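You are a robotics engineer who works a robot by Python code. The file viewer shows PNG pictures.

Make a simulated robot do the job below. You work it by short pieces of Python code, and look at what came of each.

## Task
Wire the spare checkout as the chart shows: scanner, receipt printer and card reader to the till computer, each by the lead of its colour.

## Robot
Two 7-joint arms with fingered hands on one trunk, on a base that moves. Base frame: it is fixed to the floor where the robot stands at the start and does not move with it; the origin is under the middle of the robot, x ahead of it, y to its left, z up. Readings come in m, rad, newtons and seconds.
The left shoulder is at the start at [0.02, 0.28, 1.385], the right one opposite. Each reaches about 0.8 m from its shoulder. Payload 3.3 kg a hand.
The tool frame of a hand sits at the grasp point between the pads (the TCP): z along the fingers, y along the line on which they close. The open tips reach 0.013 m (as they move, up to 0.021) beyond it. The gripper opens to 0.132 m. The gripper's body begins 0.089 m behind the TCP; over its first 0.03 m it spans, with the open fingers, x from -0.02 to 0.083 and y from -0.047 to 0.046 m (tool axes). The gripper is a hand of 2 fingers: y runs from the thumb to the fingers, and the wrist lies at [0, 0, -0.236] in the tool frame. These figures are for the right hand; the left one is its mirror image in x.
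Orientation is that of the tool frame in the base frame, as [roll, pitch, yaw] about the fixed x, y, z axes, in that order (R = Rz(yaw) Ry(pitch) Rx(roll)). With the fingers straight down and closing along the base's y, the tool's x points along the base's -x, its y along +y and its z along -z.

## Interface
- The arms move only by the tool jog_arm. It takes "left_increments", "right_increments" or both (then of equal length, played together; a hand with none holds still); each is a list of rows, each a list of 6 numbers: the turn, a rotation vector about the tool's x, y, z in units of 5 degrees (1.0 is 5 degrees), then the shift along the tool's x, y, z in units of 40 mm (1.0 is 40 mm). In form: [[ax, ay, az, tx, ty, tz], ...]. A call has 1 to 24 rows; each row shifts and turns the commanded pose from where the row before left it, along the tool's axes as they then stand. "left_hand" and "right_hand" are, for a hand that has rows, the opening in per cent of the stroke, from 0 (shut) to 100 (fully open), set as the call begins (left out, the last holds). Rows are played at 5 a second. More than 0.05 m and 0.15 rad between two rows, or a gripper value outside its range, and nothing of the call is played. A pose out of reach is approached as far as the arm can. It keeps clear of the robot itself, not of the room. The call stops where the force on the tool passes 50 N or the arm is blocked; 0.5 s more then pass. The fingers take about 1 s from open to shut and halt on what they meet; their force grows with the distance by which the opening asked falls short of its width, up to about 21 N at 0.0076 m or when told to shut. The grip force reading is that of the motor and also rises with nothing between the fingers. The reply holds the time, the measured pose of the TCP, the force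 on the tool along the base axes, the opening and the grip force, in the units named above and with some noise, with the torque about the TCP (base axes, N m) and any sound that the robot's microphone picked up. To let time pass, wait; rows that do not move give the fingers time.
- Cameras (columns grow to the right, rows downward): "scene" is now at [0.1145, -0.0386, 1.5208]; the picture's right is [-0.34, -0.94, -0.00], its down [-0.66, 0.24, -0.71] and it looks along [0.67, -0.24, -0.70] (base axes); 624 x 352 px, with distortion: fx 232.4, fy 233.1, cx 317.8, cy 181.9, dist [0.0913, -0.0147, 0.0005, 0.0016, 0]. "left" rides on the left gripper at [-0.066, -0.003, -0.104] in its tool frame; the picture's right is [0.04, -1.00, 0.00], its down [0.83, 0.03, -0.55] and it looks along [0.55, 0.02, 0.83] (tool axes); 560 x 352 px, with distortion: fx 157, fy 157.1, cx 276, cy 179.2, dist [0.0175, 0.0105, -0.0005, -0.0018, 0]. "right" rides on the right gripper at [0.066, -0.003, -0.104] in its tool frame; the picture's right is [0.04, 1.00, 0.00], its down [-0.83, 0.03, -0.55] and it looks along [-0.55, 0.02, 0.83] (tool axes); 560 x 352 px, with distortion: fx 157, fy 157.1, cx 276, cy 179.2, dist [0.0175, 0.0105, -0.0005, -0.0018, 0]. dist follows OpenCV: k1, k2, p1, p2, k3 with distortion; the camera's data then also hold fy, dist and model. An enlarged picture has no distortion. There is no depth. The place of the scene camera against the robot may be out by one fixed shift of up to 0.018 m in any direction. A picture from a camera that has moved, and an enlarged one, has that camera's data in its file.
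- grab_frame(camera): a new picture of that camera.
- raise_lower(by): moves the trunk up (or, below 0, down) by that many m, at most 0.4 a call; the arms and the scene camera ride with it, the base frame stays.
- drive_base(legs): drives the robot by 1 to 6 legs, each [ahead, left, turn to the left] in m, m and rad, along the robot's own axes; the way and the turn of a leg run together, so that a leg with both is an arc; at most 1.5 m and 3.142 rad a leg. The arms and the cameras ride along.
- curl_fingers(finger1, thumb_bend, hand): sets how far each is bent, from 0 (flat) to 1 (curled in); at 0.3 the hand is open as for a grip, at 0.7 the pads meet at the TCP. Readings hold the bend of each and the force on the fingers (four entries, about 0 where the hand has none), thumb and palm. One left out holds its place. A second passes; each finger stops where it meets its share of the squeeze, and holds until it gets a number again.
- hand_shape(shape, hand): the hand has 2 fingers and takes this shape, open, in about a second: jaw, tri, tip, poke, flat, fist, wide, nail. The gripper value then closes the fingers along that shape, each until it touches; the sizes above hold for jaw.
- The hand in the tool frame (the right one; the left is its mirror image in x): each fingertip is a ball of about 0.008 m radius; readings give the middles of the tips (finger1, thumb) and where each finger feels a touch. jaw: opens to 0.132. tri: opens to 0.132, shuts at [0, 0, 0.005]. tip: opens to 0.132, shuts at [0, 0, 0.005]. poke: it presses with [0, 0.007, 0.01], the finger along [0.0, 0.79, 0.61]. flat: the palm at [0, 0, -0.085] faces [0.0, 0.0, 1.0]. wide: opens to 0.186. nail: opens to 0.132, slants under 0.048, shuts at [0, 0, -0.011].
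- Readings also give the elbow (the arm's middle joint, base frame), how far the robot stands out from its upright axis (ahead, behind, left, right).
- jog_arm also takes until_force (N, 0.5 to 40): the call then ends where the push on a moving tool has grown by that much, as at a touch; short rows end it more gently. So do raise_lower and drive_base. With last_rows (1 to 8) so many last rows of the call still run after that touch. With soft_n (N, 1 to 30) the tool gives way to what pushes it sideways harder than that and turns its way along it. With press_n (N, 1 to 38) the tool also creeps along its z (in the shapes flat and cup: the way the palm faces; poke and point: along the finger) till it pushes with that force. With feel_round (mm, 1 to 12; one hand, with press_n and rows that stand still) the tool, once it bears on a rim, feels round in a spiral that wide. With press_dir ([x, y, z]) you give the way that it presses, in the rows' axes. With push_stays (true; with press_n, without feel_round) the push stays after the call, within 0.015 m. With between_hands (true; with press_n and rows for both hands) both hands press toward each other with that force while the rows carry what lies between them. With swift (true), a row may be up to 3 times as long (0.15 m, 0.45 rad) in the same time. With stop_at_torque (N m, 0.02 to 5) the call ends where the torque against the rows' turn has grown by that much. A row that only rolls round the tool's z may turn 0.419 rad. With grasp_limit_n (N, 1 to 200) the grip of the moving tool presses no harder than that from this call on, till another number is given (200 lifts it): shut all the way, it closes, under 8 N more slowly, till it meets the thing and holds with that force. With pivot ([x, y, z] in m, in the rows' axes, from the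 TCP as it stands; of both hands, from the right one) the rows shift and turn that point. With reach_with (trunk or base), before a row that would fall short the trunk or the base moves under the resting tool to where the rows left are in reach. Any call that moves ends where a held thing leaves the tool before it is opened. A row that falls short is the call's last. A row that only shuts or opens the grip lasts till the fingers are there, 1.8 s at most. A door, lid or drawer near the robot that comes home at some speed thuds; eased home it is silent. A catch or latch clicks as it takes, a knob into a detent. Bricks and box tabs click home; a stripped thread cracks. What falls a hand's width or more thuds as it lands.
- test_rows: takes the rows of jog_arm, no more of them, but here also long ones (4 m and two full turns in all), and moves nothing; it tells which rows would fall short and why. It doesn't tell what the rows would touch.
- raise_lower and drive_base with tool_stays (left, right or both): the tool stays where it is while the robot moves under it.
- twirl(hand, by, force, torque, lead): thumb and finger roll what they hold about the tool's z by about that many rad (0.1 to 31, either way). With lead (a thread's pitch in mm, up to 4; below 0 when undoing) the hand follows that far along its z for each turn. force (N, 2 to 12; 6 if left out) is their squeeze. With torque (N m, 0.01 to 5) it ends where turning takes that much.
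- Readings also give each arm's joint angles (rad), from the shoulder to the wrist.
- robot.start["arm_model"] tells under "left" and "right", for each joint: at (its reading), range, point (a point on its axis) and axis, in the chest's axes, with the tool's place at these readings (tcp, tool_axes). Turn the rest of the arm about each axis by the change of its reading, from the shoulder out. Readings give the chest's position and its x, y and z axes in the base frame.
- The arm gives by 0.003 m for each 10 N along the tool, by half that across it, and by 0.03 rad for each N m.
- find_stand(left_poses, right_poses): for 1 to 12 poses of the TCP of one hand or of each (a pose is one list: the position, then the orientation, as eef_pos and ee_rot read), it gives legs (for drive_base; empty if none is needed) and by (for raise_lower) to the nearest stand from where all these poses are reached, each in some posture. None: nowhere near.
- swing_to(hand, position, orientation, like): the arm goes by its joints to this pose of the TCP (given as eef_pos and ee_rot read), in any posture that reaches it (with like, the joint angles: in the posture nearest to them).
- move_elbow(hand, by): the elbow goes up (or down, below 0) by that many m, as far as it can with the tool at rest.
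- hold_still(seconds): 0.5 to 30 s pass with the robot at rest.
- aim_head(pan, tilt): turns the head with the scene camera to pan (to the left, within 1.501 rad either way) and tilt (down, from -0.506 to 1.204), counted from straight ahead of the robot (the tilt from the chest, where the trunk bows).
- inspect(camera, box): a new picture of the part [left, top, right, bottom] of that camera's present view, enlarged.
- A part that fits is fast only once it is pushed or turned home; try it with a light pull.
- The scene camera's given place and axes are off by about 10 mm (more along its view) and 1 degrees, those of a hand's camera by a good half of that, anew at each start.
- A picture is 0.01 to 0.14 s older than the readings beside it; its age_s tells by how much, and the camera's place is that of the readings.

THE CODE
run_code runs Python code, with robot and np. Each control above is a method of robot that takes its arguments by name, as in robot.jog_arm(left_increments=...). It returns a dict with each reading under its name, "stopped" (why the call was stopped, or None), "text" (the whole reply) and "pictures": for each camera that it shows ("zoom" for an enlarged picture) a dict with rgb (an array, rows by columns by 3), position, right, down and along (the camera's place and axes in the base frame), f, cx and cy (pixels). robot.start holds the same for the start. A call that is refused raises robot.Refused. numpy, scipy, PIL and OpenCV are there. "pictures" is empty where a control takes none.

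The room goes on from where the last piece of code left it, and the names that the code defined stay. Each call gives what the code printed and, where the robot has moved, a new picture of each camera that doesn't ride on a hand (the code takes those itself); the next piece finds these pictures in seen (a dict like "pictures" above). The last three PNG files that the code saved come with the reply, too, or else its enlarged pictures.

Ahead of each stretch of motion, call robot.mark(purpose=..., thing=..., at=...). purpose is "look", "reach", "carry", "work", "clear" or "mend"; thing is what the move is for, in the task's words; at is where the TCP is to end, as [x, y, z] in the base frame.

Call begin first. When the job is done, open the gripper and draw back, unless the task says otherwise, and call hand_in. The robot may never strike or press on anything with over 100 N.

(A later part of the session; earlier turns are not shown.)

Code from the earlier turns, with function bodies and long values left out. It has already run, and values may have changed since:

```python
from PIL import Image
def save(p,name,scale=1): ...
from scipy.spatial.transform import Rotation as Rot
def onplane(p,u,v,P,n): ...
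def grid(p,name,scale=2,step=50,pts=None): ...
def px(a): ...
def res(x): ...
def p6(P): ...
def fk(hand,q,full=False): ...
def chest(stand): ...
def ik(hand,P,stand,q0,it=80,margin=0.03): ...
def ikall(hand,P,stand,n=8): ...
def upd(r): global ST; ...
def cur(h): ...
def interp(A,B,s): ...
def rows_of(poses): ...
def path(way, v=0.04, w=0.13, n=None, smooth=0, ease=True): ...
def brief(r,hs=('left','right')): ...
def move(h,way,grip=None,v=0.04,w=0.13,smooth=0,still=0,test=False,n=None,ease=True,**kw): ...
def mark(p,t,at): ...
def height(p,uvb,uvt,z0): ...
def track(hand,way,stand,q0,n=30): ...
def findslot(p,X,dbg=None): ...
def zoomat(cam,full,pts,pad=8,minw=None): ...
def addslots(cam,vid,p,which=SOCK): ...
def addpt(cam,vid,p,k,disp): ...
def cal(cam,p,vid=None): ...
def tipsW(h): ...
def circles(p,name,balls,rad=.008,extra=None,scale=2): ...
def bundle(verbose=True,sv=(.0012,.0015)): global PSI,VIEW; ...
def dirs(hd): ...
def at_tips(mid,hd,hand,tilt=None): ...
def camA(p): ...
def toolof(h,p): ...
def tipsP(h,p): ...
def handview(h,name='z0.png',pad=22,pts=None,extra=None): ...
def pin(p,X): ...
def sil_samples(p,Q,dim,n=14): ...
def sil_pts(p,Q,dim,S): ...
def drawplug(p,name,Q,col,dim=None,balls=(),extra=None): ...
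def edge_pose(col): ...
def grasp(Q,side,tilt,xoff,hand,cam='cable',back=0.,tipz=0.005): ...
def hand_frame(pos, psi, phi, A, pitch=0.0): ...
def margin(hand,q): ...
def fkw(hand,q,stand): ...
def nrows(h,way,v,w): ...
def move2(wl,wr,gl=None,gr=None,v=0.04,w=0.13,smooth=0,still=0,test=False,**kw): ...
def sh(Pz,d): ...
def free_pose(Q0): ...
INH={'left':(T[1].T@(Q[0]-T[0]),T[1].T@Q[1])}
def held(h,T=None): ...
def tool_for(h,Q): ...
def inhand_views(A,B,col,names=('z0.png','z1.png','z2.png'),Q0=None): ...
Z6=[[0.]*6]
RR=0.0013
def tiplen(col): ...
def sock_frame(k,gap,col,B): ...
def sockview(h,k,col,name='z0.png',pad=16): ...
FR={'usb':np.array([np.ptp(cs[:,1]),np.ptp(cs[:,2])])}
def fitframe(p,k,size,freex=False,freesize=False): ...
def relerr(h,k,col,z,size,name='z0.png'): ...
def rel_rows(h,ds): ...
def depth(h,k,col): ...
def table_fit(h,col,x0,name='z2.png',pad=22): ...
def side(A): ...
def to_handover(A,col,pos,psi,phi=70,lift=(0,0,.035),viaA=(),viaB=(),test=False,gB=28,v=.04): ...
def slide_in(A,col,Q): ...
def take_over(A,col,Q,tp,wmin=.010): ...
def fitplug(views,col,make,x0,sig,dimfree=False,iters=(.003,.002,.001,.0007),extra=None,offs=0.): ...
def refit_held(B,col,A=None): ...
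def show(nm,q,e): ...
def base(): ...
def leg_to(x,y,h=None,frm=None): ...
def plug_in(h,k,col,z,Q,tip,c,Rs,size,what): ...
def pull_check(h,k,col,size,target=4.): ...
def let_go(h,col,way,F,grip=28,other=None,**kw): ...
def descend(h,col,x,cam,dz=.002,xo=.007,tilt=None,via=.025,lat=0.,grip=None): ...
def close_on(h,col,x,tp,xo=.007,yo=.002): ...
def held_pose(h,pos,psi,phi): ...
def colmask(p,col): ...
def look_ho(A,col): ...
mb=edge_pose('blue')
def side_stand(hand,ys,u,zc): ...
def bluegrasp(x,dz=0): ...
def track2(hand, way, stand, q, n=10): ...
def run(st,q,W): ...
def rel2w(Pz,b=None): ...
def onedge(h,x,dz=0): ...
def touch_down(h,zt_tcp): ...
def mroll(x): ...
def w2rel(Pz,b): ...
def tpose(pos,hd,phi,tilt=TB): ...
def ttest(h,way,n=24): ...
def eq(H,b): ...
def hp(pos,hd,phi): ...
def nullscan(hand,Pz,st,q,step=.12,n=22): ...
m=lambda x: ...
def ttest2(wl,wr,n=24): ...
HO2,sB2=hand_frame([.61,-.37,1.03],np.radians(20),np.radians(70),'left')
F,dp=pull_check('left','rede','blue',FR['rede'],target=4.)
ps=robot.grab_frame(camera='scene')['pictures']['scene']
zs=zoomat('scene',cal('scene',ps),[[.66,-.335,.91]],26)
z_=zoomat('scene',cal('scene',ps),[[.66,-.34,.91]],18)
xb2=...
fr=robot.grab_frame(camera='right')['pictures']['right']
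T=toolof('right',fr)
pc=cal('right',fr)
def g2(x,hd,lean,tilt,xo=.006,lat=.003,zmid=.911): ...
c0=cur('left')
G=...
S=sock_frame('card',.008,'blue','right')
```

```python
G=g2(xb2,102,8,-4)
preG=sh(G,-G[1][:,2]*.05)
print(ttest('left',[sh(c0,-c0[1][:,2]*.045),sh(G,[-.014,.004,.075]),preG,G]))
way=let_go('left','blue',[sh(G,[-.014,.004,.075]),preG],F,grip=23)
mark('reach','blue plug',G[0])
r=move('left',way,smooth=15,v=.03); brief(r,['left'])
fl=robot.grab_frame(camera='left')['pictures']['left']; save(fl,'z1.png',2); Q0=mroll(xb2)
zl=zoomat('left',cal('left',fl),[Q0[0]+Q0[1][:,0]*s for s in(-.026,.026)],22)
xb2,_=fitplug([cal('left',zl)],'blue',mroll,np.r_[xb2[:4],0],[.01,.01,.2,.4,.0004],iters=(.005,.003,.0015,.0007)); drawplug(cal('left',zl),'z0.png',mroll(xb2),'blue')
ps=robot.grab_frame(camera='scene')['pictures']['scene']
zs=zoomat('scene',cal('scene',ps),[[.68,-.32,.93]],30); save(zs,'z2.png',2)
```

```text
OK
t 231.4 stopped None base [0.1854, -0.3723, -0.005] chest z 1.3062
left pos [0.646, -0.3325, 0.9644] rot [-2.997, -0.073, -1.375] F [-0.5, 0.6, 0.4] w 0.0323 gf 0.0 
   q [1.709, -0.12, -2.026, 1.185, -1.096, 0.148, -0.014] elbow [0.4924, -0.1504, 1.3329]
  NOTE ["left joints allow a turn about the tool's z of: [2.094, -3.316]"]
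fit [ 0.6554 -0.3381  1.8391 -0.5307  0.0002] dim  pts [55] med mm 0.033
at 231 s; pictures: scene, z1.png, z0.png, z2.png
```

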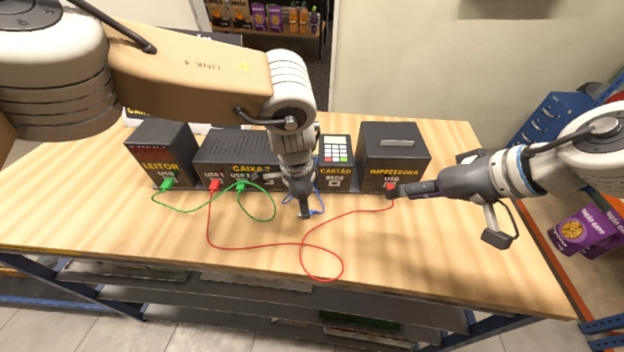

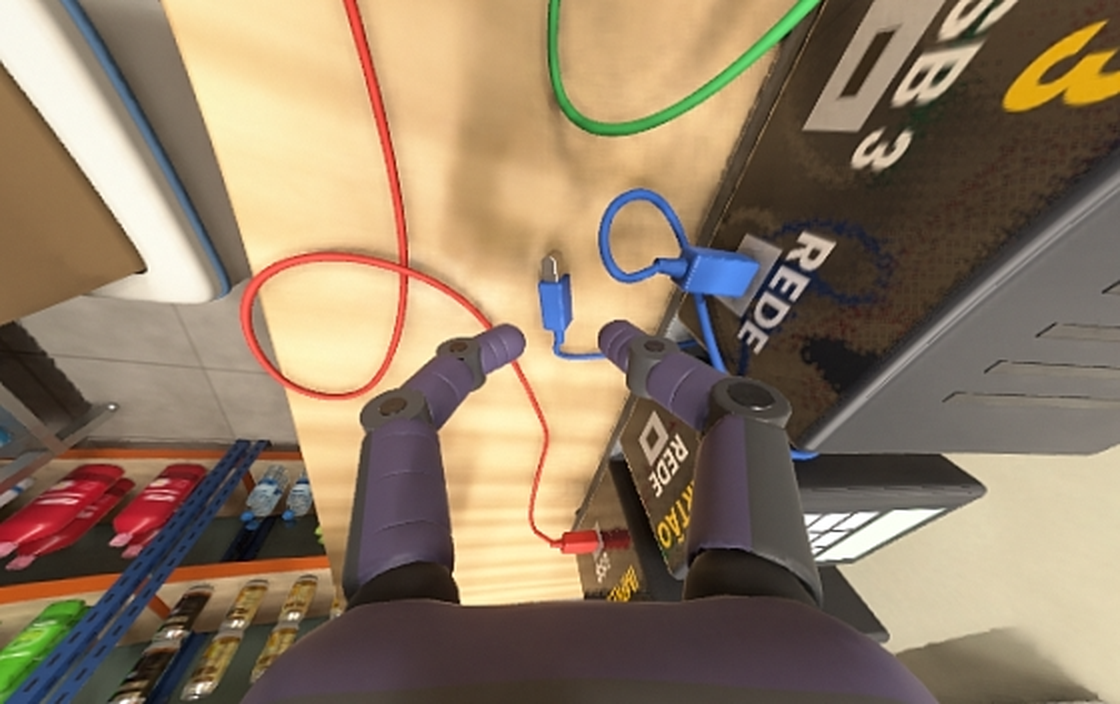

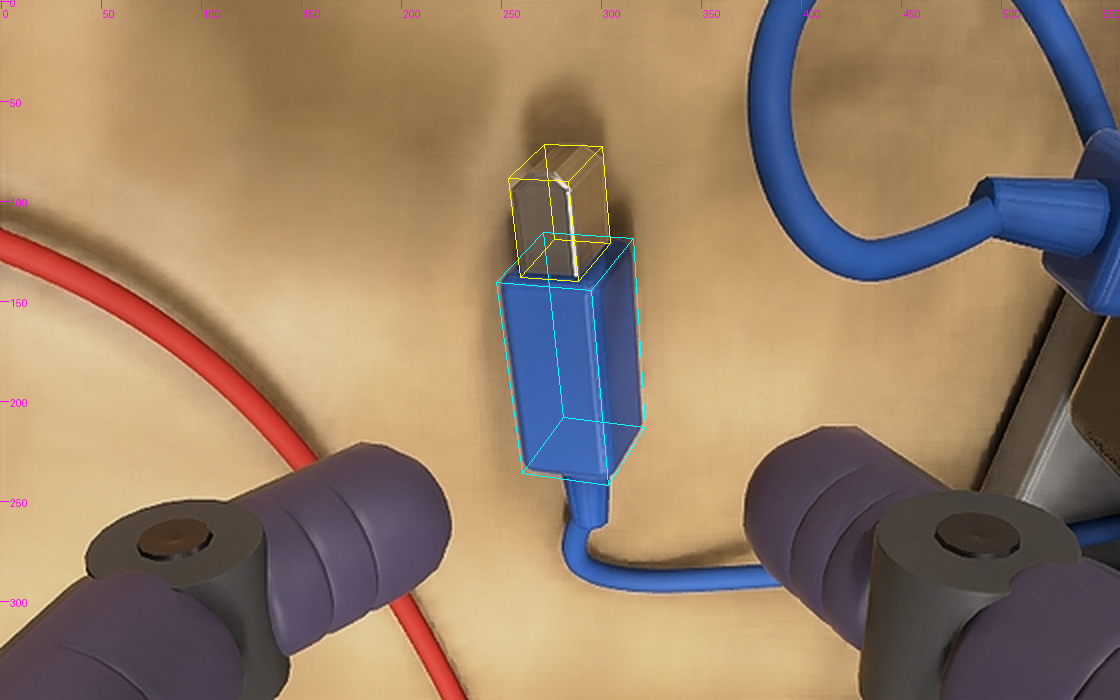

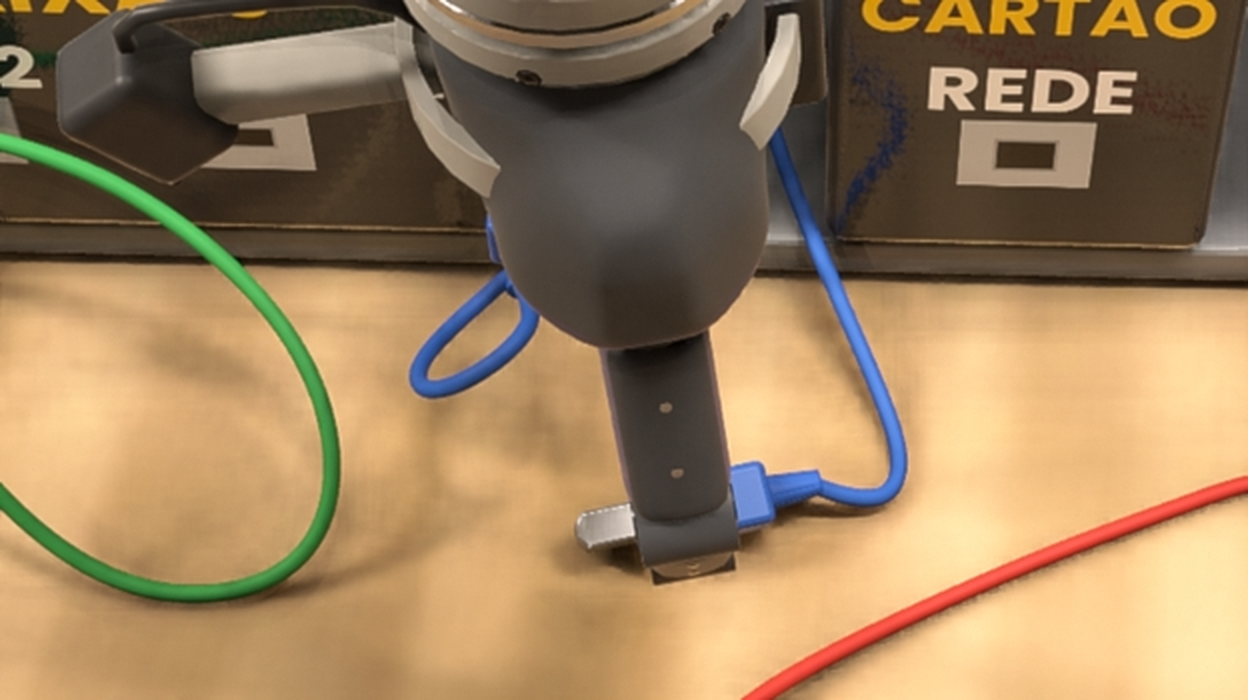

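```python
G=g2(xb2,103,8,-4,xo=.0065,lat=.0025,zmid=.912)
mark('reach','blue plug',G[0])
r=move('left',[sh(G,-G[1][:,2]*.02),G],v=.02,smooth=10,still=1); brief(r,['left']); print(G[0])
fl,zl=handview('left',None,pad=25); save(fl,'z1.png',2)
xb2,_=fitplug([cal('left',zl)],'blue',mroll,np.r_[xb2[:4],0],[.01,.01,.2,.4,.0004]); t=tipsP('left',zl); Q=mroll(xb2)
drawplug(cal('left',zl),'z0.png',Q,'blue',balls=t)
Qe=mb(xb2[:3]); print([Qe[1].T@(a-Qe[0]) for a in t],[Q[1].T@(a-Q[0]) for a in t],t)
```

```text
t 232.9 stopped None base [0.1854, -0.3723, -0.005] chest z 1.3062
left pos [0.6563, -0.3295, 0.9169] rot [-3.003, -0.067, -1.347] F [-1.3, 0.5, 2.7] w 0.0319 gf 0.0 
   q [1.588, -0.182, -2.103, 1.0, -1.03, 0.154, -0.077] elbow [0.493, -0.1681, 1.2963]
  NOTE ['left_touch: [[-0.0053, 0.0217, 0.0137], -]', "left joints allow a turn about the tool's z of: [3.316, -4.189]"]
[ 0.6553 -0.331   0.9169]
fit [ 0.655  -0.3393  1.8446 -0.5515  0.0004] dim  pts [57] med mm 0.053 
[array([ 0.0093,  0.0021, -0.0179]), array([0.007 , 0.0092, 0.0285])] [array([ 0.0093,  0.0089, -0.0156]), array([ 0.007 , -0.0094,  0.0277])] [array([ 0.6353, -0.3351,  0.9099]), array([ 0.6806, -0.3248,  0.917 ])]
at 233 s; pictures: scene, z1.png, z0.png
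```

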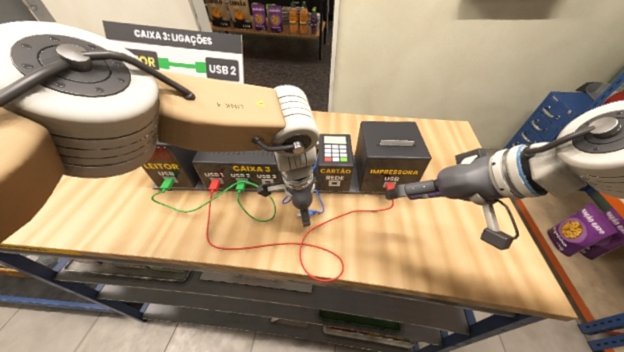

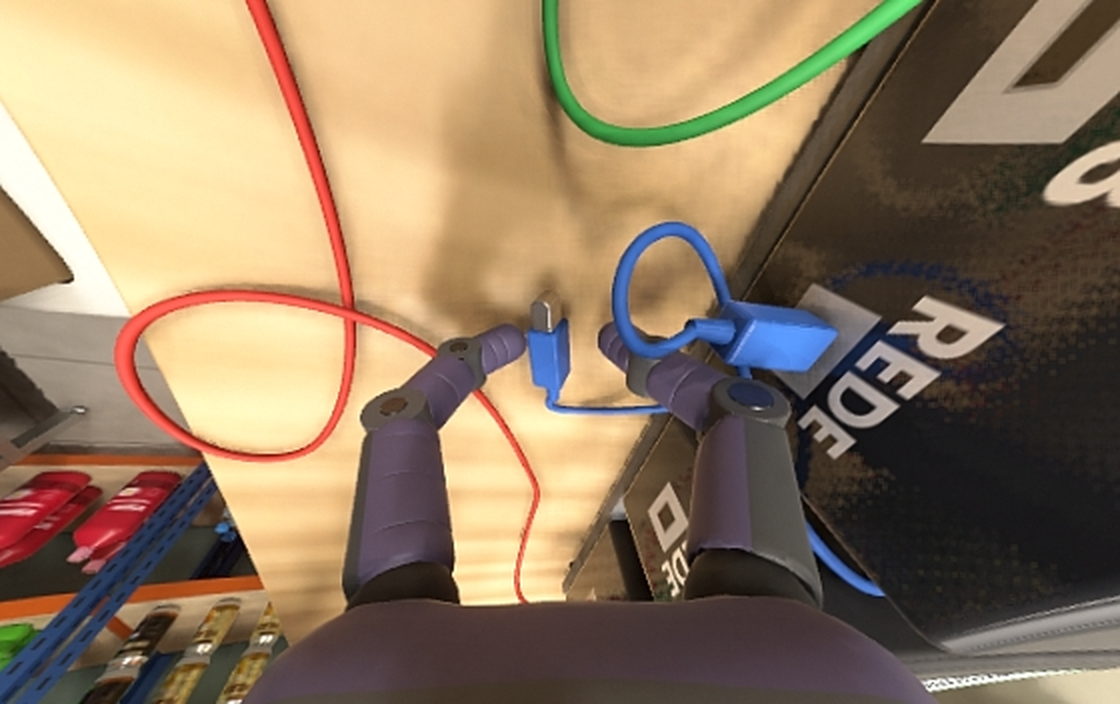

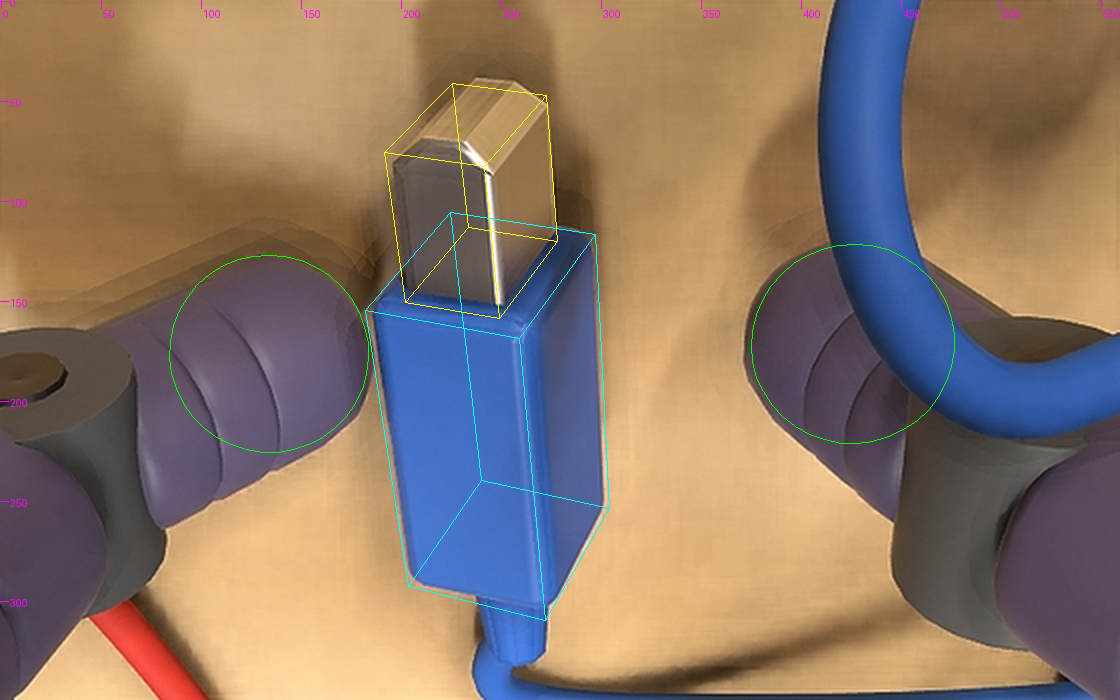

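```python
c0=cur('left'); f,l=dirs(xb2[2]); mid=c0[0]+c0[1]@np.array([0,0,.005])
Rr=Rot.from_rotvec(f*np.radians(5)).as_matrix(); R1=Rr@c0[1]
G1=(mid+np.array([0,0,-.0022])-f*.0015+l*.001-R1@np.array([0,0,.005]),R1); print(G1[0],G1[1][:,2])
mark('reach','blue plug',G1[0])
r=move('left',[G1],n=1); brief(r,['left'])
r=upd(robot.jog_arm(left_increments=Z6*3,left_hand=0,grasp_limit_n=14)); brief(r,['left']); print(r['left_finger forces'],r['left_fingertips'])
fl,zl=handview('left',None,pad=25)
for r0 in (-.1,-.45):
    x,_=fitplug([cal('left',zl)],'blue',mroll,np.r_[xb2[:2]-l[:2]*.004,xb2[2],r0,0],[.01,.01,.2,.4,.0006]); t=tipsP('left',zl); Q=mroll(x)
    drawplug(cal('left',zl),'z0.png' if r0>-.2 else 'z1.png',Q,'blue',balls=t); print([Q[1].T@(a-Q[0]) for a in t])
    if r0>-.2: xa=x
```

```text
[ 0.6562 -0.3311  0.9147] [ 0.066  -0.0574 -0.9962]
t 233.6 stopped None base [0.1854, -0.3723, -0.005] chest z 1.3062
left pos [0.658, -0.3314, 0.9162] rot [-3.093, -0.069, -1.34] F [0.6, 0.9, 4.0] w 0.0308 gf 0.1 
   q [1.564, -0.237, -2.145, 0.812, -1.042, 0.333, -0.171] elbow [0.4861, -0.1832, 1.2867]
  NOTE ['left_touch: [[-0.0047, 0.0205, 0.0151], -]', "left joints allow a turn about the tool's z of: [3.142, -3.84]"]
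t 235.7 stopped None base [0.1854, -0.3723, -0.005] chest z 1.3061
left pos [0.6569, -0.3312, 0.9151] rot [-3.091, -0.071, -1.343] F [-0.2, 0.0, -0.3] w 0.0125 gf 13.9 
   q [1.562, -0.234, -2.142, 0.82, -1.04, 0.325, -0.168] elbow [0.4871, -0.1828, 1.287]
  NOTE ['left_mean force: [-0.75, 0.09, 1.73]', 'left_touch: [[-0.0005, 0.0074, 0.0028], [0.0005, -0.0065, 0.0051]]', 'right_mean force: [-0.11, -0.14, -0.2]', "left joints allow a turn about the tool's z of: [3.142, -3.84]"]
[12.1, 0.1, 0.1, 0.0, 12.0, 0.0] [[0.0002, 0.0131, 0.0039], [-0.0005, -0.0124, 0.0036]]
fit [ 0.6582 -0.3392  1.843  -0.151   0.0005] dim  pts [53] med mm 0.104 
[array([ 0.0071,  0.0025, -0.0112]), array([0.0068, 0.0002, 0.0142])]
fit [ 0.6582 -0.3392  1.8431 -0.1513  0.0005] dim  pts [53] med mm 0.111 
[array([ 0.0071,  0.0025, -0.0112]), array([0.0068, 0.0002, 0.0142])]
at 236 s; pictures: scene, z0.png, z1.png
```

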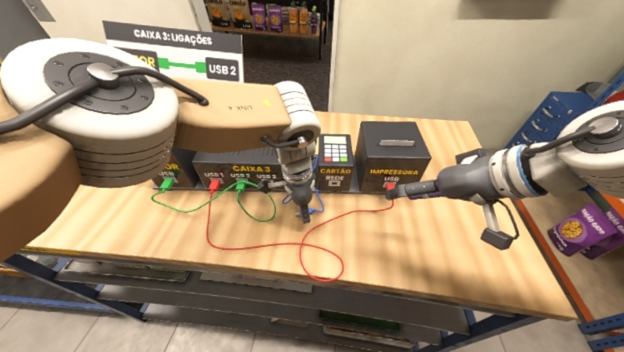

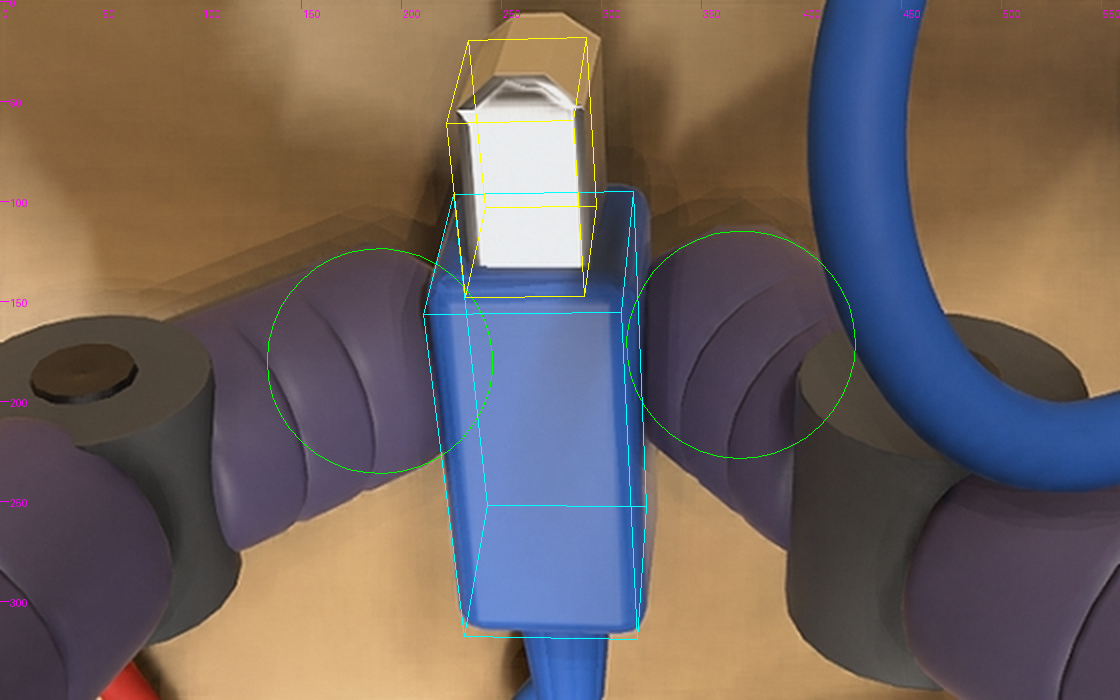

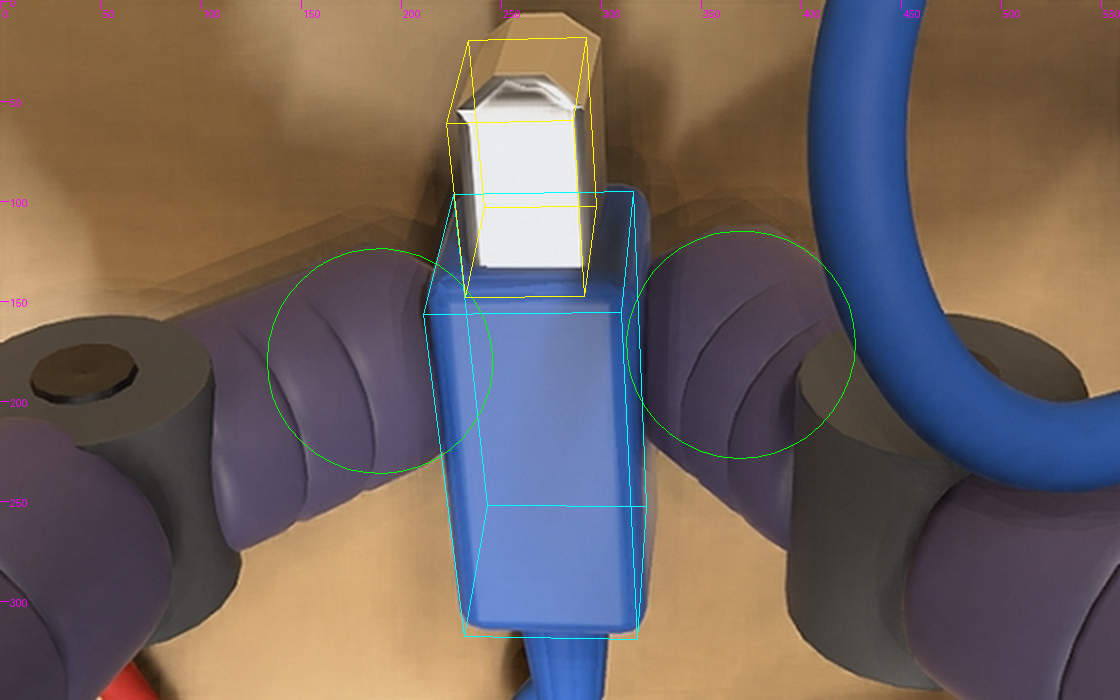

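```python
print(RR)
im=np.asarray(zl['rgb']).astype(float)
for uv in ((310,110),(320,130),(316,200),(270,220),(225,130),(340,150),(200,170),(330,90),(320,290),(215,125)):
    print(uv,im[uv[1]-1:uv[1]+2,uv[0]-1:uv[0]+2].mean((0,1)).round())
Image.fromarray((colmask(zl,'blue')*255).astype(np.uint8)).resize((1120,704)).save('z0.png')
```

```text
0.0013
(310, 110) [45. 51. 67.]
(320, 130) [62. 66. 94.]
(316, 200) [ 38.  70. 130.]
(270, 220) [110. 132. 188.]
(225, 130) [ 61.  72. 111.]
(340, 150) [68. 58. 76.]
(200, 170) [89. 77. 97.]
(330, 90) [94. 68. 40.]
(320, 290) [ 52.  81. 140.]
(215, 125) [49. 35. 22.]
at 236 s; pictures: z0.png
```

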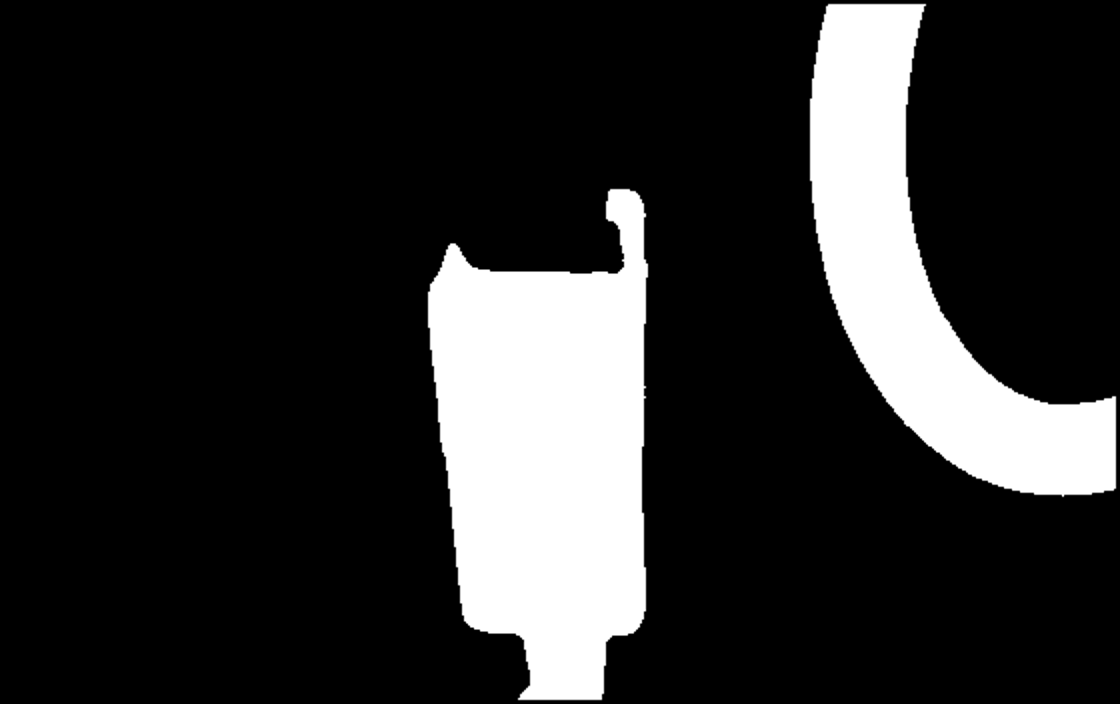

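```python
fr=robot.grab_frame(camera='right')['pictures']['right']; zr=zoomat('right',cal('right',fr),[Q[0]],16)
drawplug(cal('right',zr),'z0.png',Q,'blue')
m=free_pose(Q); x,_=fitplug([cal('left',zl),cal('right',zr)],'blue',m,np.zeros(6),[.002]*3+[.1]*3,offs=.002,iters=(.004,.002,.001,.0007)); Qf=m(x)
drawplug(cal('left',zl),'z1.png',Qf,'blue',balls=tipsP('left',zl))
grid(zl,'z2.png')
print(Qf,[Qf[1].T@(a-Qf[0]) for a in tipsP('left',zl)])
```

```text
fit [ 0.0014  0.0011  0.0002  0.0084 -0.0048 -0.0814] dim  pts [53, 49] med mm 0.06 [ 0.002  -0.002  -0.0006]
(array([ 0.6579, -0.3378,  0.9104]), array([[-0.2519, -0.1583,  0.9547],
       [ 0.9644,  0.0402,  0.2612],
       [-0.0798,  0.9866,  0.1426]])) [array([ 0.0055,  0.0018, -0.0115]), array([ 0.0055, -0.0003,  0.0139])]
at 236 s; pictures: z0.png, z1.png, z2.png
```

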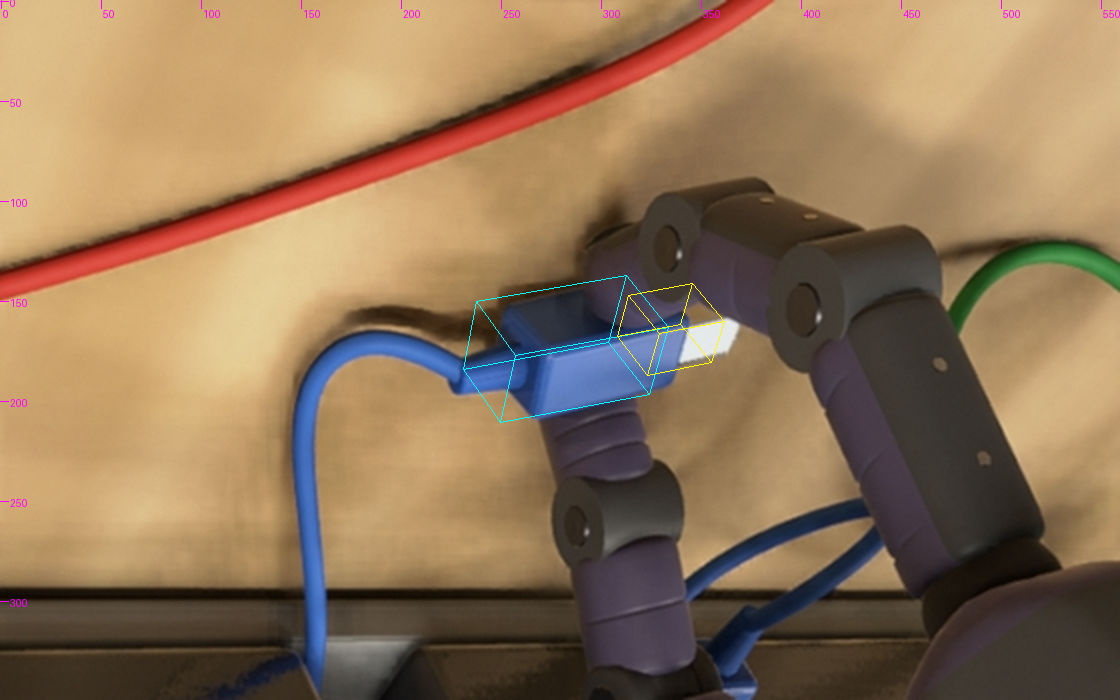

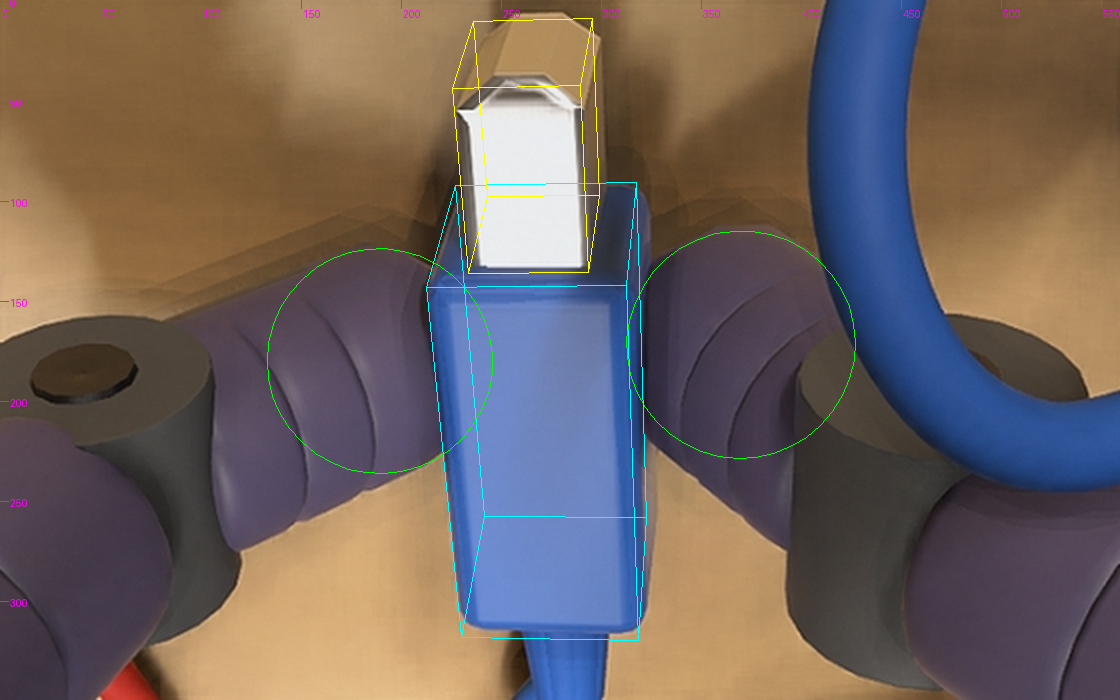

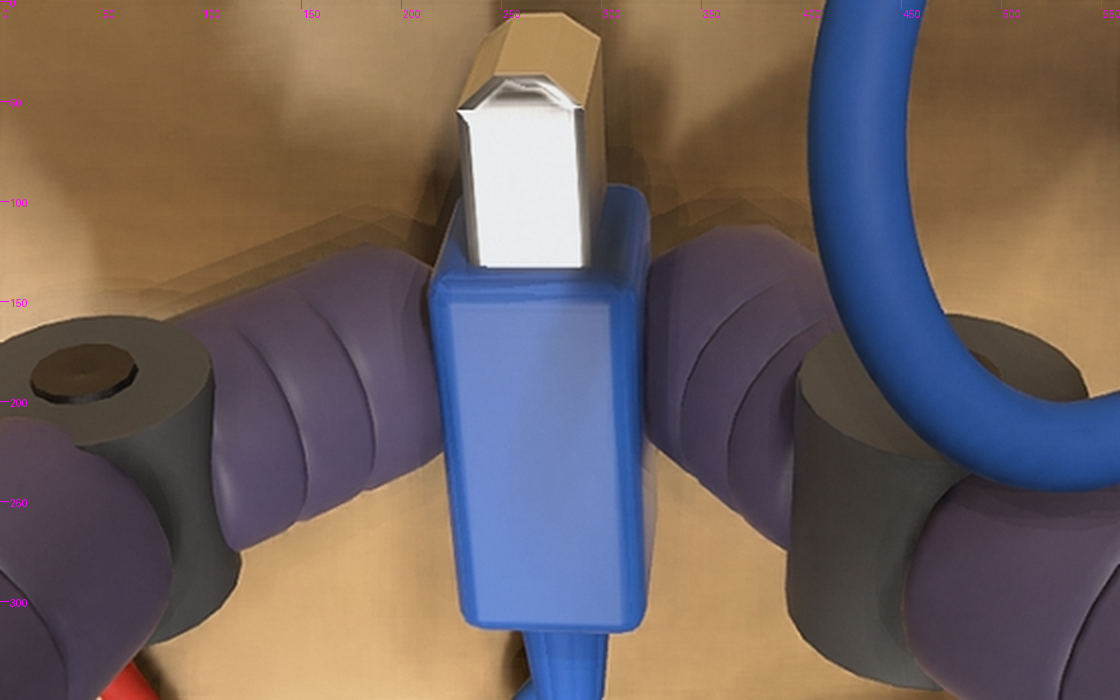

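```python
Qf2=(Qf[0]+Qf[1][:,2]*.0004,Qf[1]@Rot.from_rotvec([-np.radians(3),0,0]).as_matrix()); drawplug(cal('left',zl),'z1.png',Qf2,'blue',balls=tipsP('left',zl))
T=toolof('left',zl); INH['left']=(T[1].T@(Qf2[0]-T[0]),T[1].T@Qf2[1]); print(INH['left'])
BE=np.radians(31)
for psi in (15,25):
  for pos in ([.62,-.36,1.02],[.61,-.37,1.03]):
    print(psi,pos); to_handover('left','blue',pos,psi,phi=74,lift=(-.008,0,.04),test=True)
    HOf,sB=hand_frame(pos,np.radians(psi),np.radians(74),'left'); a=tool_for('left',HOf); bb=grasp(HOf,sB,BE,-.006,'right'); g=grasp(sock_frame('card',.008,'blue','right'),sB,BE,-.006,'right')
    print(ttest2([sh(cur('left'),[-.008,0,.04]),a,sh(a,[0,.15,.05])],[grasp(HOf,sB,BE,-.006,'right',back=.05),bb,g,sh(g,[.025,0,0])]))
```

```text
(array([0.0054, 0.0009, 0.0045]), array([[-0.9996, -0.0015, -0.0287],
       [ 0.0281,  0.1459, -0.9889],
       [ 0.0057, -0.9893, -0.1458]]))
15 [0.62, -0.36, 1.02]
16 rows: every row is in reach
left fingertips at the last pose, as now bent (base frame): [[0.623, -0.352, 1.01], [0.625, -0.362, 1.032]]
right fingertips at the last pose, as now bent (base frame): [[0.586, -0.354, 1.069], [0.598, -0.403, 1.055]]
['every row is in reach']
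15 [0.61, -0.37, 1.03]
16 rows: every row is in reach
left fingertips at the last pose, as now bent (base frame): [[0.613, -0.362, 1.019], [0.615, -0.372, 1.042]]
right fingertips at the last pose, as now bent (base frame): [[0.576, -0.363, 1.079], [0.588, -0.413, 1.065]]
['every row is in reach']
25 [0.62, -0.36, 1.02]
15 rows: every row is in reach
left fingertips at the last pose, as now bent (base frame): [[0.622, -0.352, 1.01], [0.626, -0.361, 1.033]]
right fingertips at the last pose, as now bent (base frame): [[0.585, -0.36, 1.069], [0.606, -0.406, 1.055]]
['every row is in reach']
25 [0.61, -0.37, 1.03]
15 rows: every row is in reach
left fingertips at the last pose, as now bent (base frame): [[0.612, -0.362, 1.02], [0.616, -0.371, 1.042]]
right fingertips at the last pose, as now bent (base frame): [[0.575, -0.369, 1.079], [0.596, -0.416, 1.066]]
['every row is in reach']
at 236 s; pictures: scene, z1.png
```

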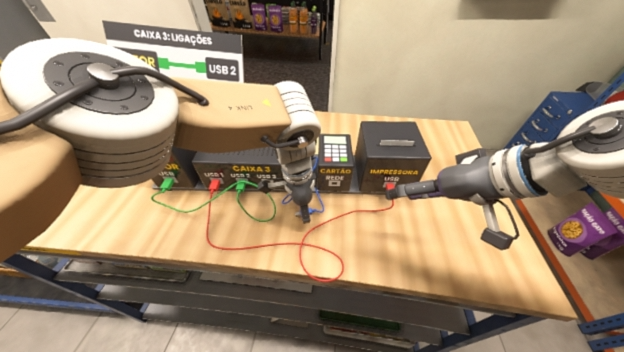

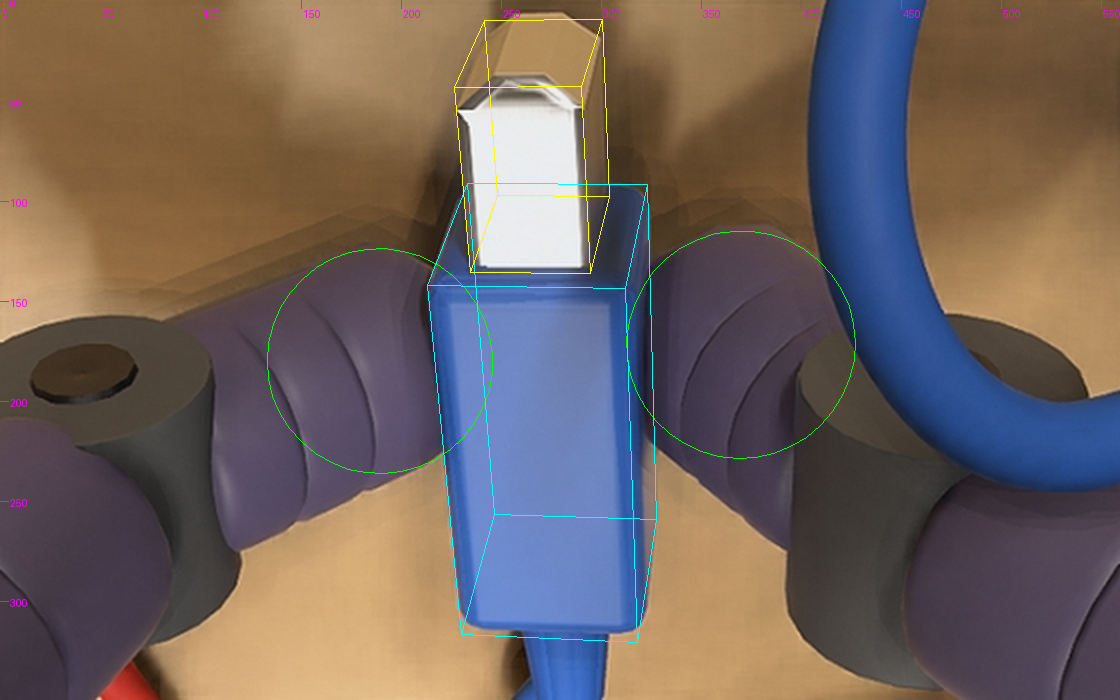

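```python
to_handover('left','blue',[.62,-.365,1.02],18,phi=74,lift=(-.008,0,.04))
Q,tp=look_ho('left','blue')
ps=robot.grab_frame(camera='scene')['pictures']['scene']
z=zoomat('scene',cal('scene',ps),[Q[0]],36); save(z,'z2.png',2)
```

```text
t 240.2 stopped None base [0.1854, -0.3723, -0.005] chest z 1.308
left pos [0.6226, -0.36, 1.0228] rot [-1.993, 0.024, -2.835] F [0.2, 0.6, 0.3] w 0.0126 gf 14.3 
   q [1.482, 0.599, -2.155, 1.796, 0.18, -0.003, -1.831] elbow [0.4573, 0.0536, 1.2716]
right pos [0.5912, -0.3851, 1.0671] rot [2.813, 0.513, -2.991] F [-0.3, -0.5, -0.2] w 0.0377 gf 0.1 
   q [1.621, 0.272, -1.532, 2.016, -1.243, -0.436, 1.433] elbow [0.4952, -0.7012, 1.3232]
  NOTE ['left_touch: [[-0.0006, 0.0081, 0.0045], [-0.0003, -0.0064, 0.004]]', "left joints allow a turn about the tool's z of: [1.222, -5.236]", "right joints allow a turn about the tool's z of: [1.571, -4.538]"]
[ 0.6239 -0.3598  1.0229] [ 0.5914 -0.388   1.0653]
fit [ 0.001   0.0014  0.      0.0103 -0.     -0.0074] dim  pts [41] med mm 0.175 
B tips in plug frame [array([-0.0315,  0.028 ,  0.0441]), array([-0.0313, -0.0251,  0.0445])] by readings only [-0.0305  0.0023  0.0454]
at 240 s; pictures: scene, z0.png, z1.png, z2.png
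```

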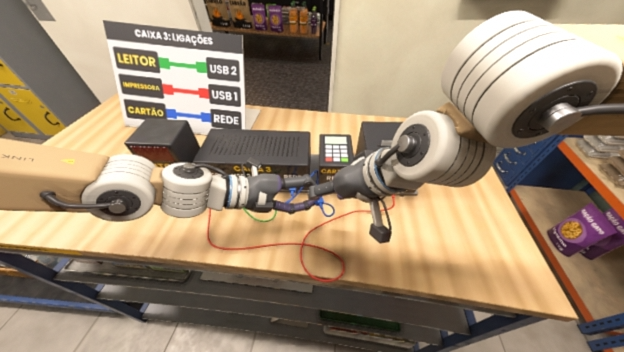

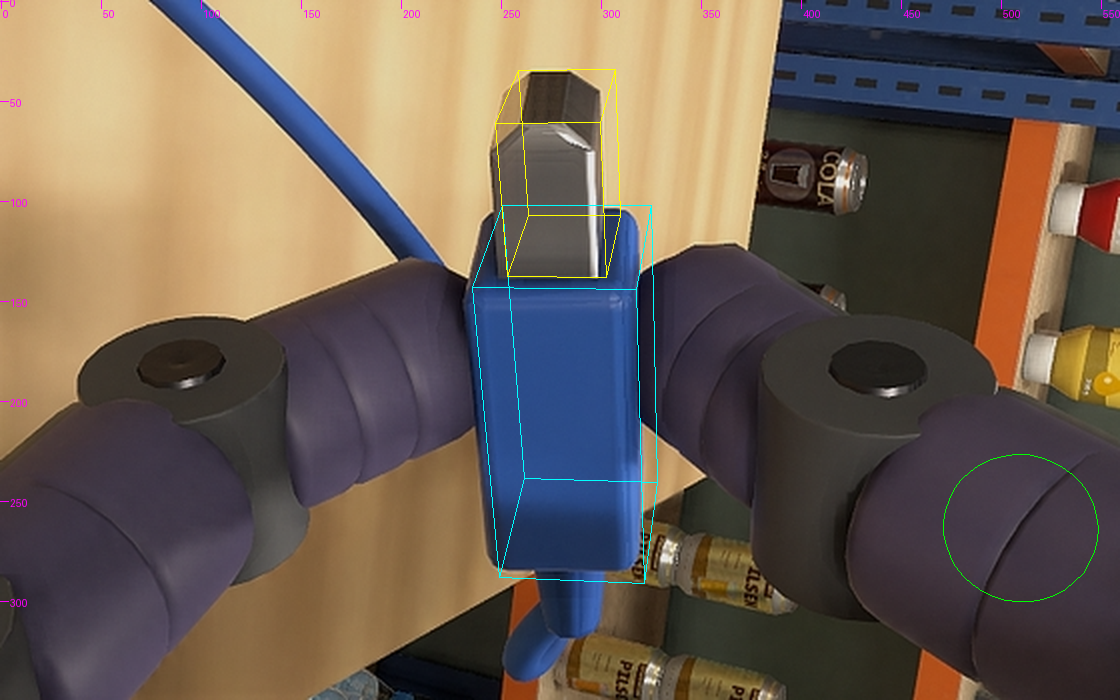

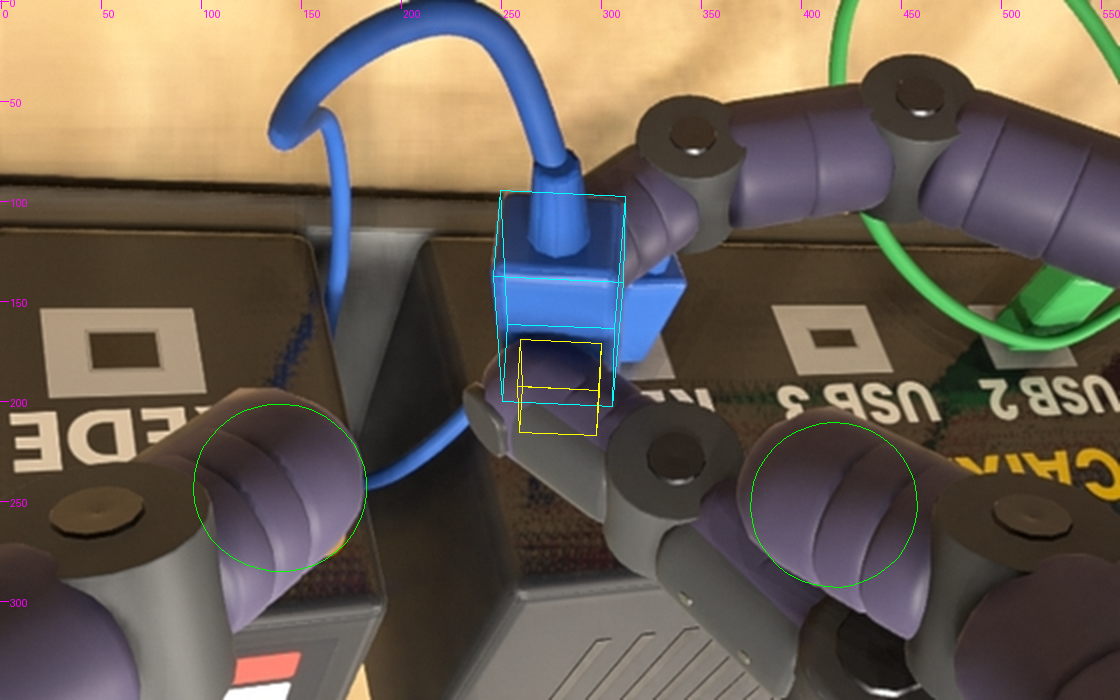

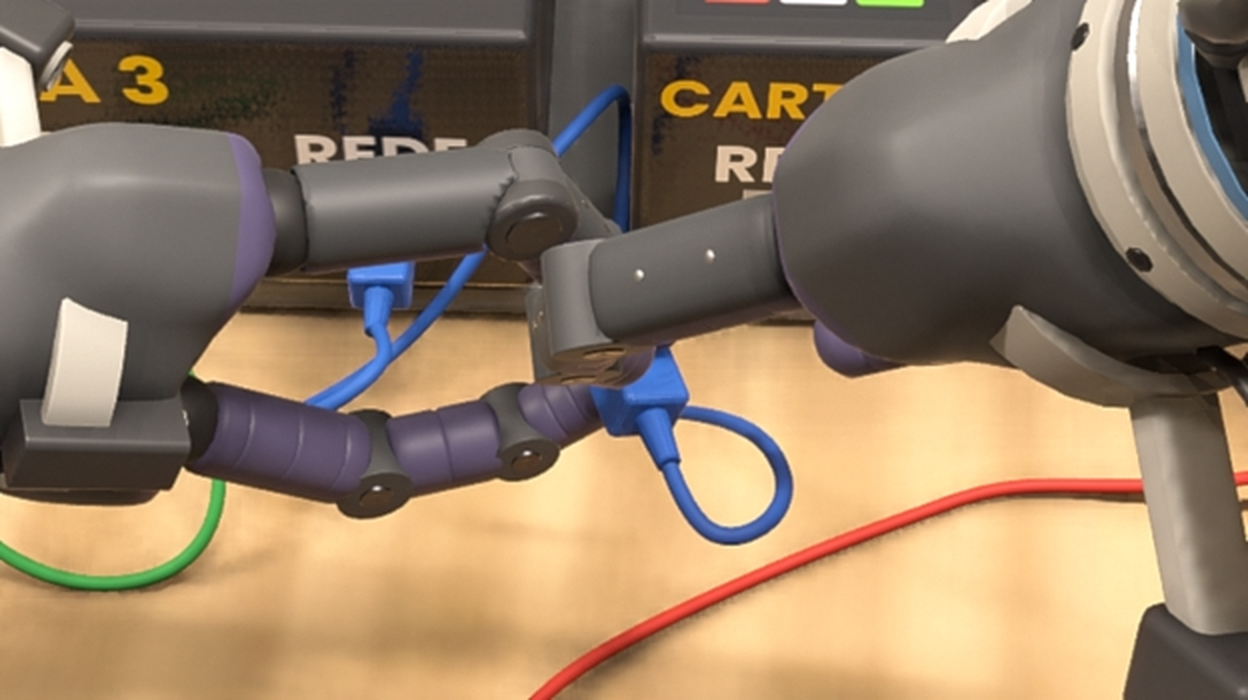

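```python
_,za=handview('left',None,pad=26); T=toolof('left',za); Q0=held('left',T); m=free_pose(Q0)
x,_=fitplug([cal('left',za)],'blue',m,np.zeros(6),[.001]*3+[.06,.03,.03],iters=(.002,.001,.0007)); Qa=m(x); drawplug(cal('left',za),'z2.png',Qa,'blue')
INH['left']=(T[1].T@(Qa[0]-T[0]),T[1].T@Qa[1]); print(INH['left'])
Q,tp=look_ho('left','blue')
```

```text
fit [ 0.0006  0.0003 -0.0001  0.0577  0.0071  0.0106] dim  pts [51] med mm 0.088 
(array([0.0048, 0.001 , 0.0043]), array([[-0.9993,  0.0073, -0.0359],
       [ 0.0364,  0.0883, -0.9954],
       [-0.0041, -0.9961, -0.0885]]))
fit [ 0.0008  0.0009  0.     -0.0027 -0.     -0.0213] dim  pts [37] med mm 0.12 
B tips in plug frame [array([-0.0322,  0.0298,  0.043 ]), array([-0.0319, -0.0232,  0.0458])] by readings only [-0.0314  0.0049  0.0451]
at 240 s; pictures: z2.png, z0.png, z1.png
```

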